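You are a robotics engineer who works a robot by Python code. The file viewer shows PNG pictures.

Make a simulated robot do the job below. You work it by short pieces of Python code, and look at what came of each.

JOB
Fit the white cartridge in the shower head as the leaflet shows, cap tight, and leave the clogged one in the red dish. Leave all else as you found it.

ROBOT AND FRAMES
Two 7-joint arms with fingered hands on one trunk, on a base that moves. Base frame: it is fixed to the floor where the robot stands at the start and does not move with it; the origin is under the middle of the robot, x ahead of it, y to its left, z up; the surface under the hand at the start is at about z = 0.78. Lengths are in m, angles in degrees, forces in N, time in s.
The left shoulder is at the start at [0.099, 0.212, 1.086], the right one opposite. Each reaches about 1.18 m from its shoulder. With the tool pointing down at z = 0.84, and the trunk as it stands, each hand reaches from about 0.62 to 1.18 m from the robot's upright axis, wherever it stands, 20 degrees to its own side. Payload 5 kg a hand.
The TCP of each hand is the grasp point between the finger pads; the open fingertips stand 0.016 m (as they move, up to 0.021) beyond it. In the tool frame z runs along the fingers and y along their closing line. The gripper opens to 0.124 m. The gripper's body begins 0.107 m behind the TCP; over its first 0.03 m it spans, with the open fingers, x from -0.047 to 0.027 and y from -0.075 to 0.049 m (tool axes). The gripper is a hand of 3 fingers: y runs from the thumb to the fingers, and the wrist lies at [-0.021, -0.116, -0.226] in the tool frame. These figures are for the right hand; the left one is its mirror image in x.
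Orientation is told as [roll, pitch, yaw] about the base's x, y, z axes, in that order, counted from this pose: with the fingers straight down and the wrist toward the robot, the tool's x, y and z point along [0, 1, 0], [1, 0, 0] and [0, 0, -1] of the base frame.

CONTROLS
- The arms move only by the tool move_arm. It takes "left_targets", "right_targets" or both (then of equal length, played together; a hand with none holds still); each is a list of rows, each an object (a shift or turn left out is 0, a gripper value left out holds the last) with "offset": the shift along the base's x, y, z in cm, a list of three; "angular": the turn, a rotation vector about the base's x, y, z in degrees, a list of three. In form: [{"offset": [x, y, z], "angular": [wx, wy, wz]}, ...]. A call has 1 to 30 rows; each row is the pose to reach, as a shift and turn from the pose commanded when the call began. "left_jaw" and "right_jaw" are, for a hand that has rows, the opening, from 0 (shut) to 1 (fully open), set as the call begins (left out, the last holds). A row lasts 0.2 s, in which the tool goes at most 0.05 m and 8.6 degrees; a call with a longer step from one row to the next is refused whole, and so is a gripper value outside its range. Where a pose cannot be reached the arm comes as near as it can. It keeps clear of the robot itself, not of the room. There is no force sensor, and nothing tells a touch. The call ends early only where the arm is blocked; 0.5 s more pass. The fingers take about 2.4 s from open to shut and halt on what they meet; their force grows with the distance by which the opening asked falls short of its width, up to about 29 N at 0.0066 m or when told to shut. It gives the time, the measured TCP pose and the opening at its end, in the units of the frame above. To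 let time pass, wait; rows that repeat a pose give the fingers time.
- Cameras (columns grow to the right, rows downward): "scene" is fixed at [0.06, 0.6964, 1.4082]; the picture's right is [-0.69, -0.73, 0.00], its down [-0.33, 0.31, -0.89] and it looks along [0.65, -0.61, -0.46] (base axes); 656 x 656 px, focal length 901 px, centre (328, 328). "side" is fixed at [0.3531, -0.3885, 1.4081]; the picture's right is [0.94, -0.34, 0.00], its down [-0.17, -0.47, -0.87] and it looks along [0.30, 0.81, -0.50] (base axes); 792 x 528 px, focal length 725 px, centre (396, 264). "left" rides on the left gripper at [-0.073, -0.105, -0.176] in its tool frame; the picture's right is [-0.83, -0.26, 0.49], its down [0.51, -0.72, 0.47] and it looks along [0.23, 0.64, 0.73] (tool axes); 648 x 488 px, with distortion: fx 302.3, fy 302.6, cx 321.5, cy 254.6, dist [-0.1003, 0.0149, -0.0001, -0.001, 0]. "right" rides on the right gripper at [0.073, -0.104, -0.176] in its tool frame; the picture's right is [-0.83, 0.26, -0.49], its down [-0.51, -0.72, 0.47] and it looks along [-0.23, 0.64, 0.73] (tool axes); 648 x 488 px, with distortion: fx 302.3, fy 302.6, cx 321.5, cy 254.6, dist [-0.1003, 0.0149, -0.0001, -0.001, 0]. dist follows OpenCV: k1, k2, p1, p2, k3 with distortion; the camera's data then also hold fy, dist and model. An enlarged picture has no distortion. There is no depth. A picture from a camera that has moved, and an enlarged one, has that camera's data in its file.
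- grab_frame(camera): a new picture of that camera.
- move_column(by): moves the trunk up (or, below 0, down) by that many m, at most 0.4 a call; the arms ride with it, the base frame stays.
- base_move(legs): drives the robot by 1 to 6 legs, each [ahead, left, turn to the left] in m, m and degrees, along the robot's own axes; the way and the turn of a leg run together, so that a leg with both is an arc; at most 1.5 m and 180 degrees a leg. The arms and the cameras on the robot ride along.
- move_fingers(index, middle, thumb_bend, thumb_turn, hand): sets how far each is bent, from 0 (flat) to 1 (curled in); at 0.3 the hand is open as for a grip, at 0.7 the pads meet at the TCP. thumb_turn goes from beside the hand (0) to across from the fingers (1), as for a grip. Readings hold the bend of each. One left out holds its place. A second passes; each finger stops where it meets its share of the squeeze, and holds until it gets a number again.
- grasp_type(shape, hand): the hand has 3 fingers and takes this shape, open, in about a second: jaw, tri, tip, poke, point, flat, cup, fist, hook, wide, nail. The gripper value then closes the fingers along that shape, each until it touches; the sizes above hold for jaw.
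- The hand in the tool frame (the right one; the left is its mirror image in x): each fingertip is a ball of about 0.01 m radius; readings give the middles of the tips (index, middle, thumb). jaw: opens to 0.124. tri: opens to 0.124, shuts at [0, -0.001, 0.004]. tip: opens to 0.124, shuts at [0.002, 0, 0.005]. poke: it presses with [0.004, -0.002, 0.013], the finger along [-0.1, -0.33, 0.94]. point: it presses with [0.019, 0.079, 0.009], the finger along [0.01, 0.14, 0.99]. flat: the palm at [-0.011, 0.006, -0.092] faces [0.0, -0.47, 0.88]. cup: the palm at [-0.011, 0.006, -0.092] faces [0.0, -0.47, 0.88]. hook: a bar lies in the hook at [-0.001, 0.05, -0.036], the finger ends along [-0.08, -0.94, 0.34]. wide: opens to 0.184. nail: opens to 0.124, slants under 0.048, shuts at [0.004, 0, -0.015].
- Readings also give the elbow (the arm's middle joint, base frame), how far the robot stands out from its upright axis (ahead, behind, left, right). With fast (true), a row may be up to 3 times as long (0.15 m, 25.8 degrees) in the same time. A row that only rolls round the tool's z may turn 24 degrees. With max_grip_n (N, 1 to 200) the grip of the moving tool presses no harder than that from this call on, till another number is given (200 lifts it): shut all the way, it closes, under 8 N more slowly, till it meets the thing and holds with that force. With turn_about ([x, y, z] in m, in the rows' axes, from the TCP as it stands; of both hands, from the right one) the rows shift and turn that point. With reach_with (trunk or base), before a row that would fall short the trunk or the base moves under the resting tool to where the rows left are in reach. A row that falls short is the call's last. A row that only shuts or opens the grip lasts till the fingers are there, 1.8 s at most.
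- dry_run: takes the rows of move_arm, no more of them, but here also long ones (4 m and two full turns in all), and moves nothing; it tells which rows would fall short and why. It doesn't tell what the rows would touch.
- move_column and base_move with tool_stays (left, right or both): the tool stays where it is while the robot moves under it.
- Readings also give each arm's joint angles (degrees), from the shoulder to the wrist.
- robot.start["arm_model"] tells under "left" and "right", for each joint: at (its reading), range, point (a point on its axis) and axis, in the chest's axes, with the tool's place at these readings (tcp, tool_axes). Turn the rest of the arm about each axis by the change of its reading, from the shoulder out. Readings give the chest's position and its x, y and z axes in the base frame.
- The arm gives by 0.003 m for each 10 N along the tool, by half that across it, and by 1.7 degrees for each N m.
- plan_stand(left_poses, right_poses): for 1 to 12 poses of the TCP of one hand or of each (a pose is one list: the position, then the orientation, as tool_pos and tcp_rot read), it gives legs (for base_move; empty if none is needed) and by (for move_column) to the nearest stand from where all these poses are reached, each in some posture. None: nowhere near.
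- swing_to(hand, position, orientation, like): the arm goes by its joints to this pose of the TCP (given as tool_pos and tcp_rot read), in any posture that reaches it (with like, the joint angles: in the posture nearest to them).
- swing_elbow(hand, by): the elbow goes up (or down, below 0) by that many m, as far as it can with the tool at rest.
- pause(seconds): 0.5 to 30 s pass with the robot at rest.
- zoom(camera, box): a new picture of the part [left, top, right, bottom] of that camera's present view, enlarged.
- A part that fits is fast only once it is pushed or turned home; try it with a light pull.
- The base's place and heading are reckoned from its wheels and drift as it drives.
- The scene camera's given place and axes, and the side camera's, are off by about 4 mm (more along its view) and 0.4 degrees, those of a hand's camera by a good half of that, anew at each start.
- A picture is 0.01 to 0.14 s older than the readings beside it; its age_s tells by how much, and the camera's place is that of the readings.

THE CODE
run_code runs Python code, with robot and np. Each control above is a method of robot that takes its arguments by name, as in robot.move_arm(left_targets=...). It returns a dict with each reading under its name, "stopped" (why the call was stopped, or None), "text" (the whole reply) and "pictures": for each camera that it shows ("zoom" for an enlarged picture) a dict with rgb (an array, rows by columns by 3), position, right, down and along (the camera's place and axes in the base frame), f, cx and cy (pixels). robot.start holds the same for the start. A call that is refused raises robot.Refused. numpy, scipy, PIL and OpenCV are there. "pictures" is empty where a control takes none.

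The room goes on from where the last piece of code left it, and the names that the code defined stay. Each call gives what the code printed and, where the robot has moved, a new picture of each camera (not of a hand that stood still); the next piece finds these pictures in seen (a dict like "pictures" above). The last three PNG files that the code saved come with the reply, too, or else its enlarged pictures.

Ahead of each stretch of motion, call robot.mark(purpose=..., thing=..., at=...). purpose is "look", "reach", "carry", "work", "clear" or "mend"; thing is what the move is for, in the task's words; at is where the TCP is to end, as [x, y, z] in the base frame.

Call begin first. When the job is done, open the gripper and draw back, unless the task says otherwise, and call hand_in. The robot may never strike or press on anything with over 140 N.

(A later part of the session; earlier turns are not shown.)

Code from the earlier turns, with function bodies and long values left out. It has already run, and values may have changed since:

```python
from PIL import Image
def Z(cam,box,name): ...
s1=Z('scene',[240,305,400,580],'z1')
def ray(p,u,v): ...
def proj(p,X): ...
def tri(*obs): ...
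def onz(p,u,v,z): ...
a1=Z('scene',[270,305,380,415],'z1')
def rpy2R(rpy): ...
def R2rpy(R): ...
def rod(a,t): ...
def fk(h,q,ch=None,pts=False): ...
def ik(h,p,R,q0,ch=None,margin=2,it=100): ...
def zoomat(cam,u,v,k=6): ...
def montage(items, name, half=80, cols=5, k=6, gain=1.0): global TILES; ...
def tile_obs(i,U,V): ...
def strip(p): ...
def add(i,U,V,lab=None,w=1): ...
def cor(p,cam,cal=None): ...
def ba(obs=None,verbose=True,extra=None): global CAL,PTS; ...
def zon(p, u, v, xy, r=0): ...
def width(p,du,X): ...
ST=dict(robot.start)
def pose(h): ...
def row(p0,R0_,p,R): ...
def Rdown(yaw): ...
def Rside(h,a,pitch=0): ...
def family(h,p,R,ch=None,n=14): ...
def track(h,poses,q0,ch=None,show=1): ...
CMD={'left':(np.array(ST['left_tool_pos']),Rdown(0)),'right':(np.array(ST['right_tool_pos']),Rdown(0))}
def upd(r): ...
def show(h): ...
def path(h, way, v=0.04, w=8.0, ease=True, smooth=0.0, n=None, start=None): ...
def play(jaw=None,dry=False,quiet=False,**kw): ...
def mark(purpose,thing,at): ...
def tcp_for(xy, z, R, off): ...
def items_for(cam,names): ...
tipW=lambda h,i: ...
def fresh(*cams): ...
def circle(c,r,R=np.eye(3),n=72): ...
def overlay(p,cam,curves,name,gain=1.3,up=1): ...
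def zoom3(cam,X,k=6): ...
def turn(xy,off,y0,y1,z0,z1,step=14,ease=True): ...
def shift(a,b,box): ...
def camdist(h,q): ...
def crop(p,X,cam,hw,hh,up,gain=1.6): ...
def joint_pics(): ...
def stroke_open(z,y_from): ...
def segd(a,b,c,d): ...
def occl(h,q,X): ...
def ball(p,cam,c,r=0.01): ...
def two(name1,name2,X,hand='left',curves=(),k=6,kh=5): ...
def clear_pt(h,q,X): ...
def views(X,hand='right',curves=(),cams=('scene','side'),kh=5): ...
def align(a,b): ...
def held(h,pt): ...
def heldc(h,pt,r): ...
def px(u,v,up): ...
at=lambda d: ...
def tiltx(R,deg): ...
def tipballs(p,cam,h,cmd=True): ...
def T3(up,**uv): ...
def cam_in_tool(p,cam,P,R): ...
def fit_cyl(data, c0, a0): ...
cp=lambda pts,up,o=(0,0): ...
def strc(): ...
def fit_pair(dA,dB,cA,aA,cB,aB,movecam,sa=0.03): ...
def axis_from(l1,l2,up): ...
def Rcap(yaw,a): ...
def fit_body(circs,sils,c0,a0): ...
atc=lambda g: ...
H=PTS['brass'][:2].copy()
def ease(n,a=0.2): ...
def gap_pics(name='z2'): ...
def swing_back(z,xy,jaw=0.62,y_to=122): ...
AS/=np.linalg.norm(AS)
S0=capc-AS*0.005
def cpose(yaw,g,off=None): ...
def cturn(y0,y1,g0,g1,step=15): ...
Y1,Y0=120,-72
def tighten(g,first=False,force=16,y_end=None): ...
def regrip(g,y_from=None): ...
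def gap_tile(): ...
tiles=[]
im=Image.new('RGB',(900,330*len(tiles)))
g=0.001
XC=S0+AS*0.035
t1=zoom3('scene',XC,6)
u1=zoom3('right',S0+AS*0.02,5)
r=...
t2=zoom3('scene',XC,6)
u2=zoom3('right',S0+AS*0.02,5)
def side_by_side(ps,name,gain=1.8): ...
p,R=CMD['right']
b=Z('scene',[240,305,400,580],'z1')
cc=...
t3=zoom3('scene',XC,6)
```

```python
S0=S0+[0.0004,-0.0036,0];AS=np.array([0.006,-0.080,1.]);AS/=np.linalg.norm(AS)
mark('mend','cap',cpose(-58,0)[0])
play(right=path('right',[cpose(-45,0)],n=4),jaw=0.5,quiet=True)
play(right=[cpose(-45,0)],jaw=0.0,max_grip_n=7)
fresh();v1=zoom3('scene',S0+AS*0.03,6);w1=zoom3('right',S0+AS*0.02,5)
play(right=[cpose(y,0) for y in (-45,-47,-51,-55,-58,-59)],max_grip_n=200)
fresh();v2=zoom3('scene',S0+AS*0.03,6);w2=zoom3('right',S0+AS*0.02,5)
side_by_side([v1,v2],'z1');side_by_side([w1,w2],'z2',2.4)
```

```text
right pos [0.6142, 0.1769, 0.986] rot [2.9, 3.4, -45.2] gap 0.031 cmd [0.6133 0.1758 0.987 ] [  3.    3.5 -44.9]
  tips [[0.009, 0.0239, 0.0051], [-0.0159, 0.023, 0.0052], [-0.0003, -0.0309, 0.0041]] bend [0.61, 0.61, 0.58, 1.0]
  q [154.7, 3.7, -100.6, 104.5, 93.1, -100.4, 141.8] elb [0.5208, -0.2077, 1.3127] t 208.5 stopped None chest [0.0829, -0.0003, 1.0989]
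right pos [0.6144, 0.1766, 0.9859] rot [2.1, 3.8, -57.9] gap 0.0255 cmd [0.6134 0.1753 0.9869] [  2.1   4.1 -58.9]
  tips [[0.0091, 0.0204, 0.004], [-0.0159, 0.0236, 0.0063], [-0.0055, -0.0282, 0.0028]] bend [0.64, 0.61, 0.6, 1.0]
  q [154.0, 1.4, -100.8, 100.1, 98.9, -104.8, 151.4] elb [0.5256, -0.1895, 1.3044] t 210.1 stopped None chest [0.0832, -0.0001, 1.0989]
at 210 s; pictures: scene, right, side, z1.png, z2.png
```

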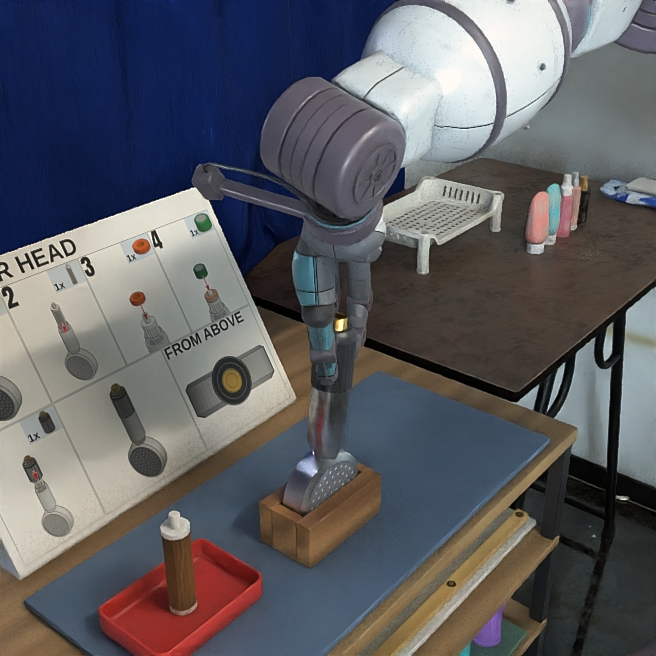

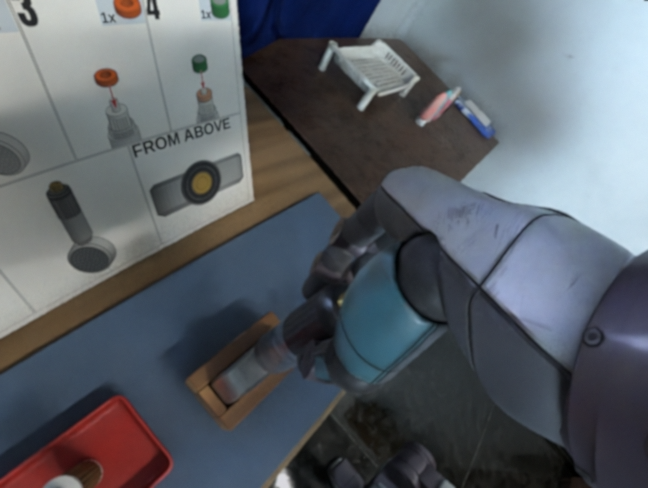

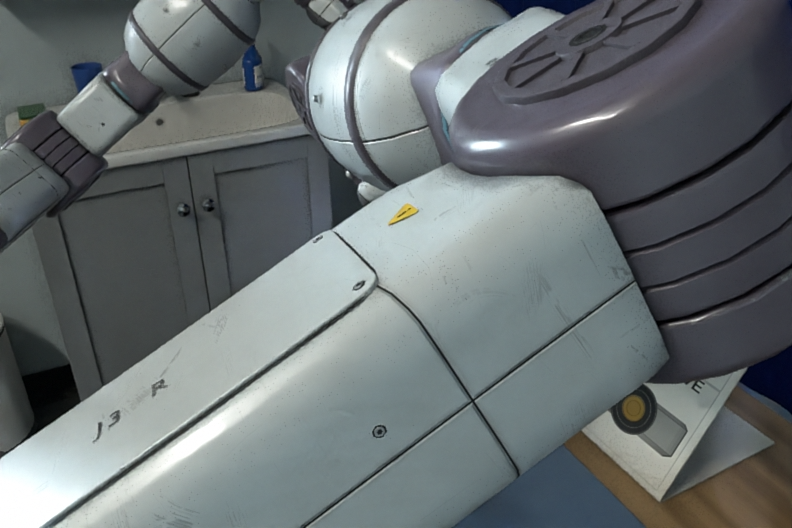

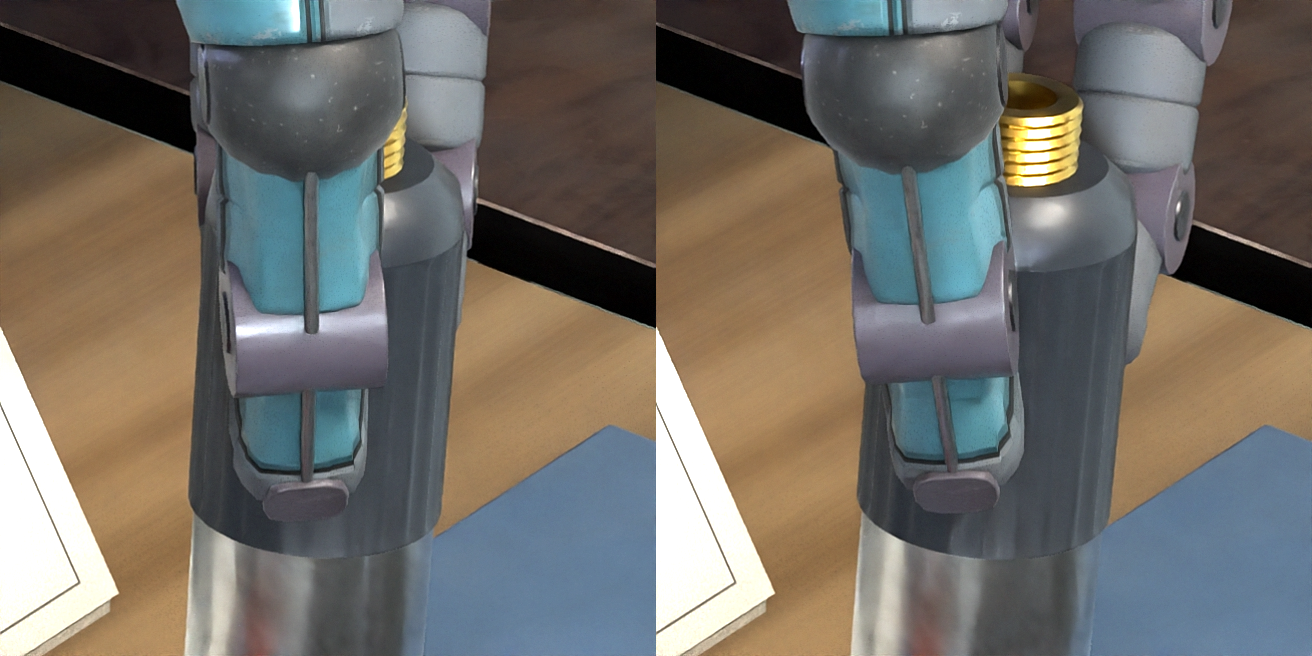

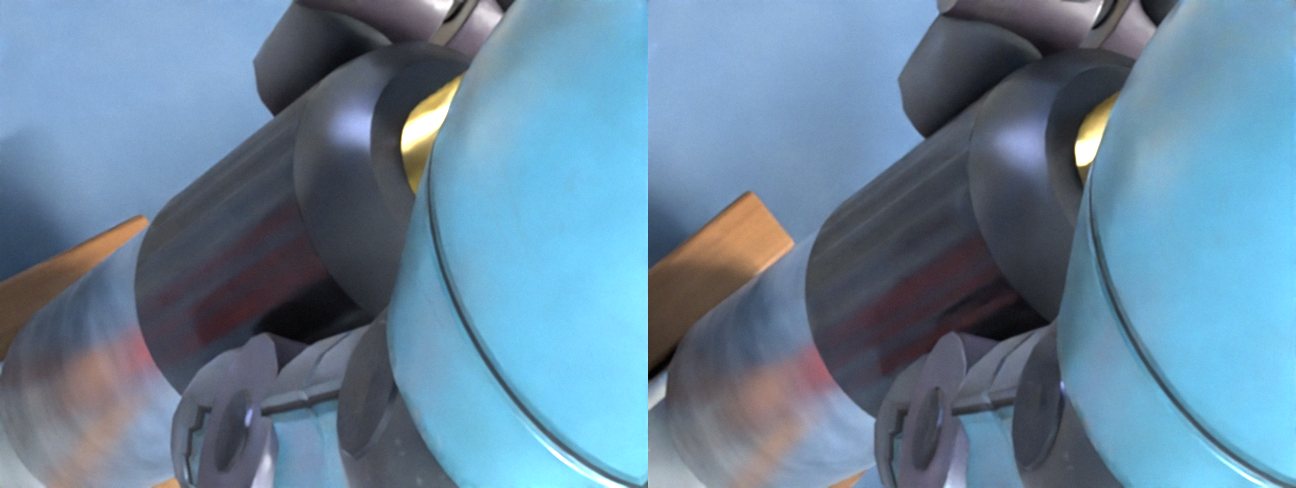

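```python
p,R=CMD['right']
END=np.array([0.66,-0.06,1.12])
mark('clear','cap',END)
play(right=[(p,R)]*3,jaw=0.85,quiet=True)
up=[(p+AS*d,R) for d in (0.01,0.035)]
ps=up+path('right',[(p+AS*0.085,Rcap(-52,AS)),(END,Rdown(10))],start=up[-1],smooth=0.4,v=0.04)
play(right=ps)
fresh()
f1=Z('scene',[60,290,420,656],'z1');f2=Z('side',[310,265,520,500],'z2')
im=Image.new('RGB',(1312,656));im.paste(Image.fromarray(a1['rgb']),(0,0));f3=zoom3('scene',S0+AS*0.03,6);im.paste(Image.fromarray(f3['rgb']),(656,0));im.save('z3.png')
print(ST['left_finger_gap'],ST['right_finger_gap'],ST['time'])
```

```text
right pos [0.6628, -0.0572, 1.1191] rot [0.1, 0.0, 10.1] gap 0.1046 cmd [ 0.66 -0.06  1.12] [ 0.  0. 10.]
  tips [[0.0084, 0.0626, 0.0047], [-0.0159, 0.0617, 0.005], [0.0001, -0.0637, 0.0027]] bend [0.36, 0.36, 0.36, 0.98]
  q [149.3, 43.6, -82.5, 118.7, 82.3, -87.0, 66.3] elb [0.4391, -0.5139, 1.2413] t 215.9 stopped None chest [0.083, -0.0003, 1.0991]
0.0477 0.1046 215.9
at 216 s; pictures: scene, right, side, z1.png, z2.png, z3.png
```

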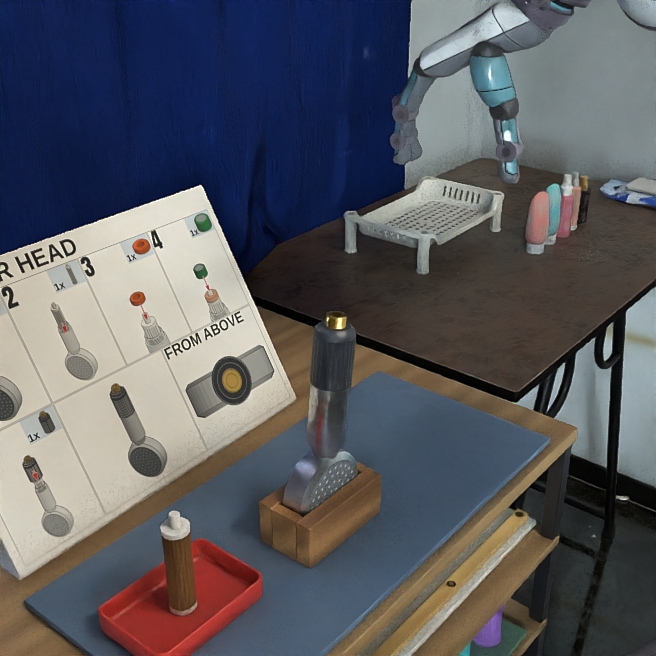

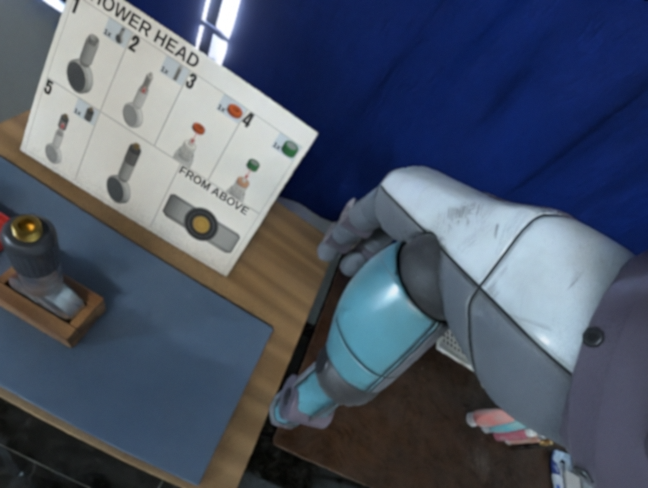

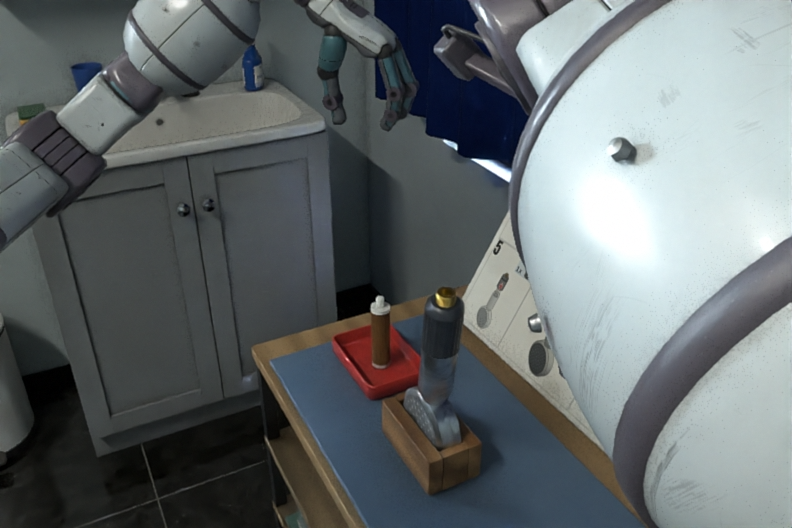

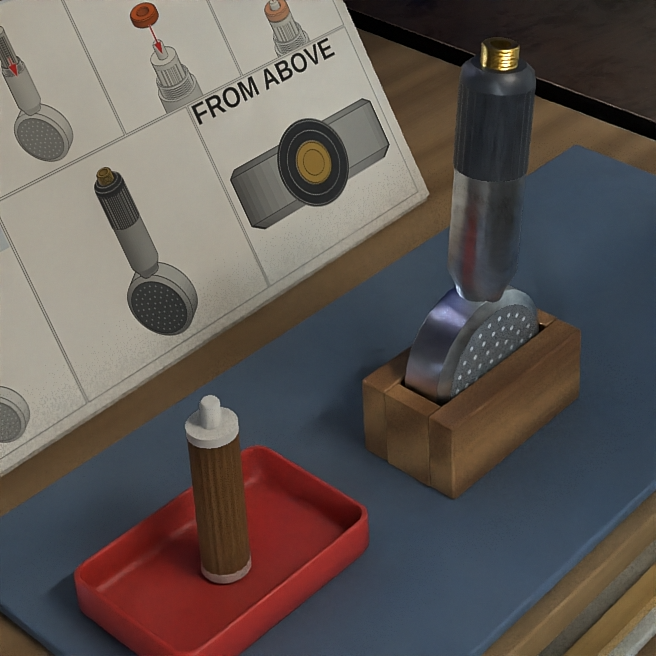

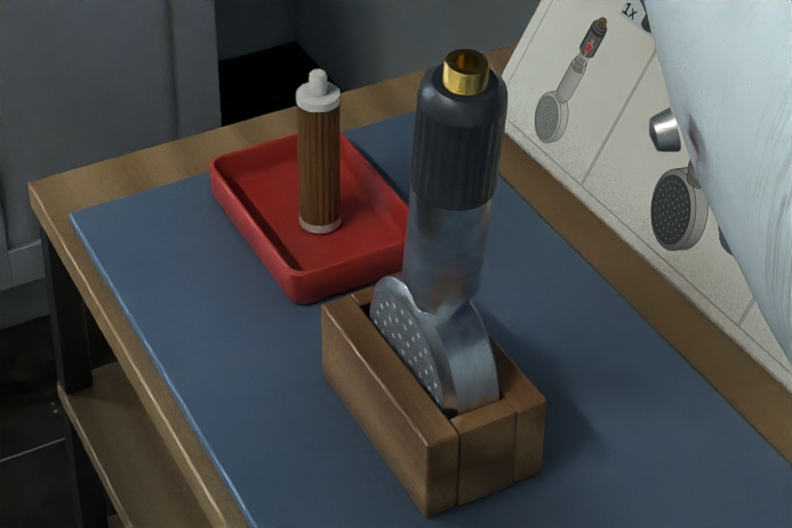

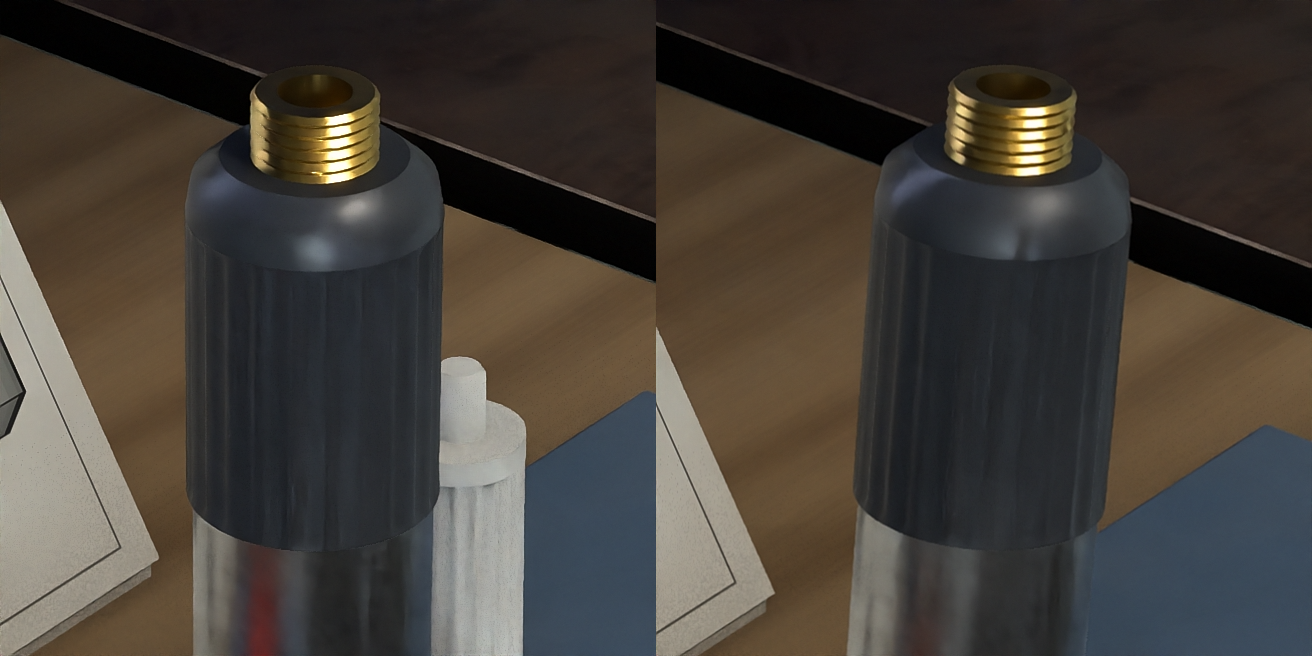

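```python
box=[285,290,395,400]
e1=robot.zoom(camera='scene',box=box)['pictures']['zoom'];g1=robot.zoom(camera='side',box=[380,275,512,363])['pictures']['zoom']
r=robot.pause(seconds=6);upd(r)
e2=robot.zoom(camera='scene',box=box)['pictures']['zoom'];g2=robot.zoom(camera='side',box=[380,275,512,363])['pictures']['zoom']
print('shift px (0.16 mm each)',shift(e1,e2,(220,110,400,260)),shift(g1,g2,(320,60,480,220)))
side_by_side([e1,e2],'z1',1.3);side_by_side([g1,g2],'z2',1.3)
```

```text
shift px (0.16 mm each) (array([-0.04,  0.  ], dtype=float32), 0.995) (array([-0.  ,  0.01], dtype=float32), 0.999)
at 222 s; pictures: scene, side, z1.png, z2.png
```

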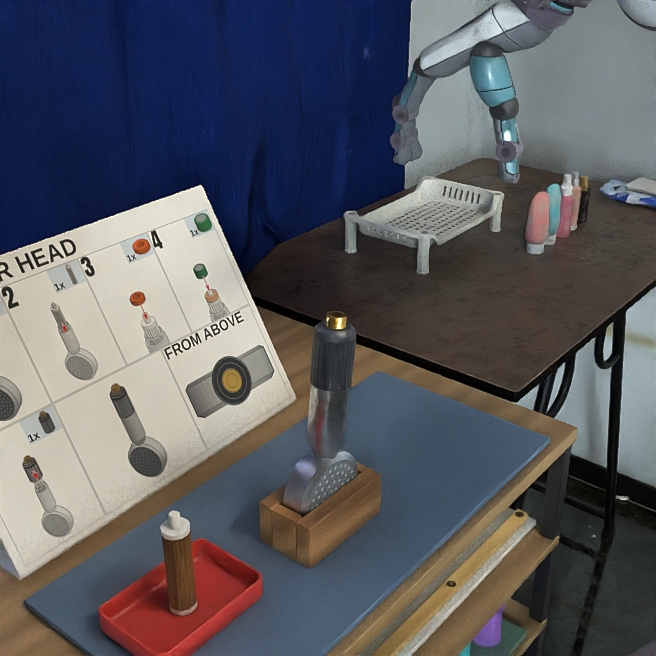

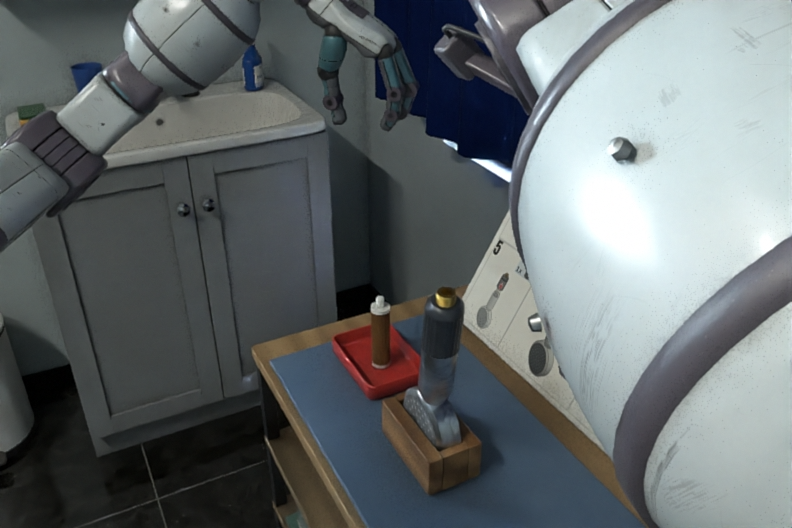

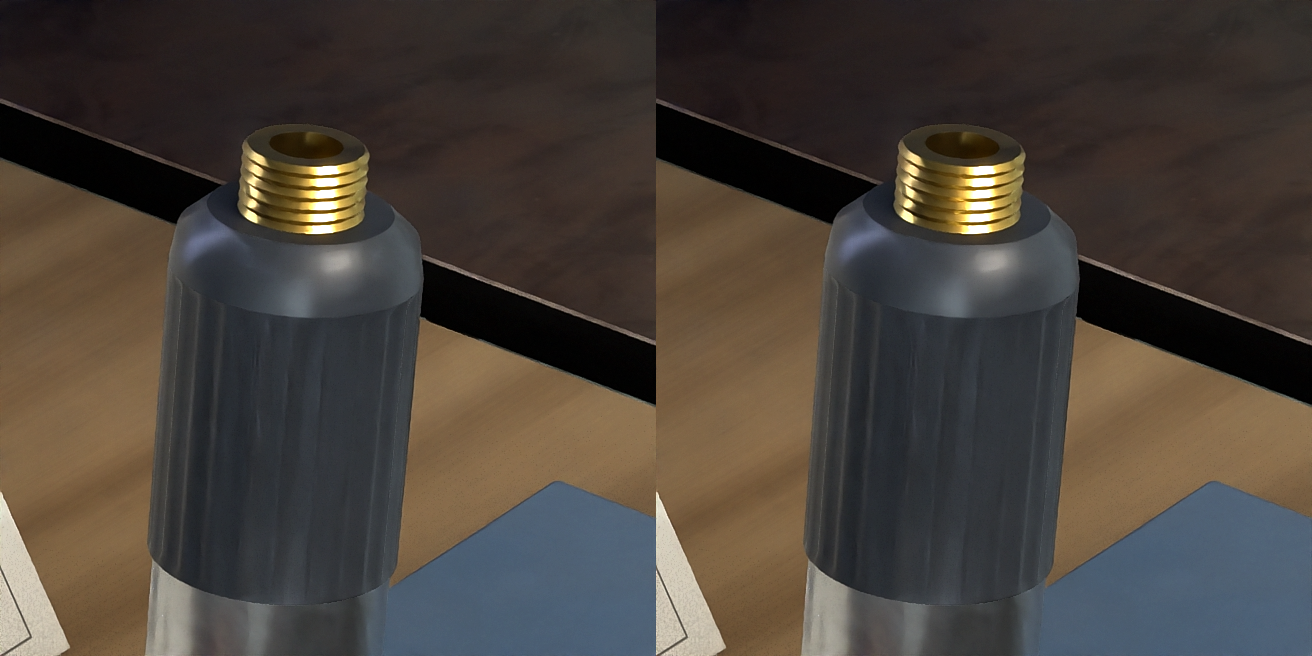

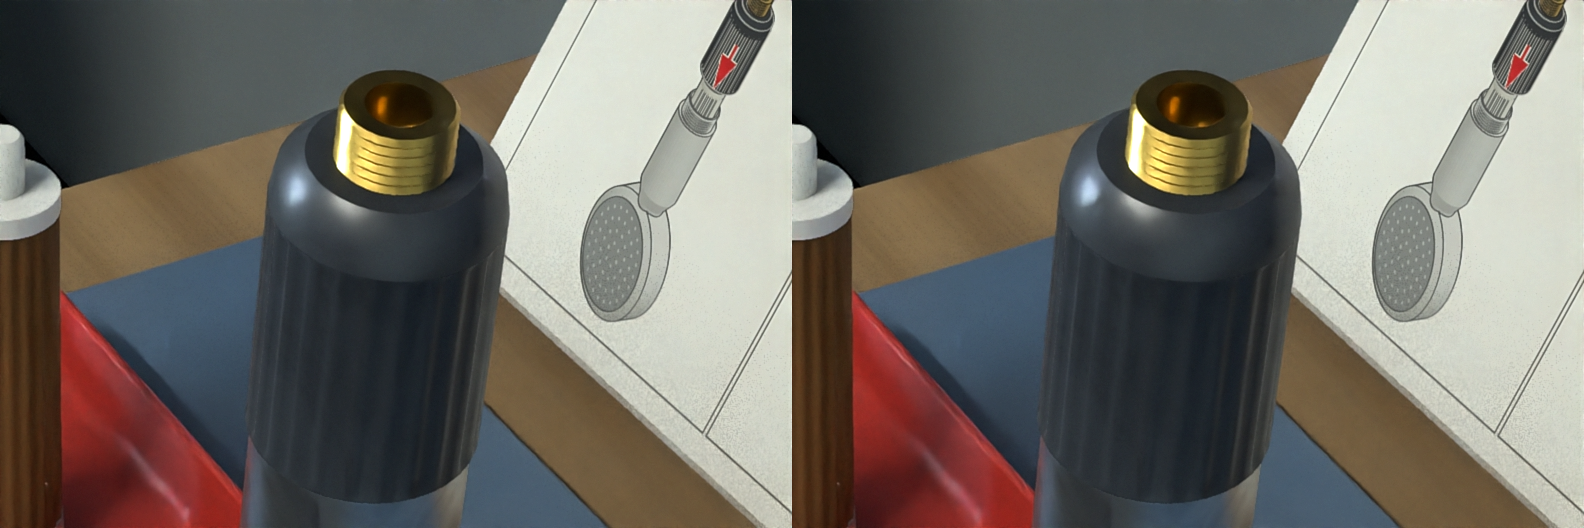

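Request:
hand_in()

```text
Handed in.
```

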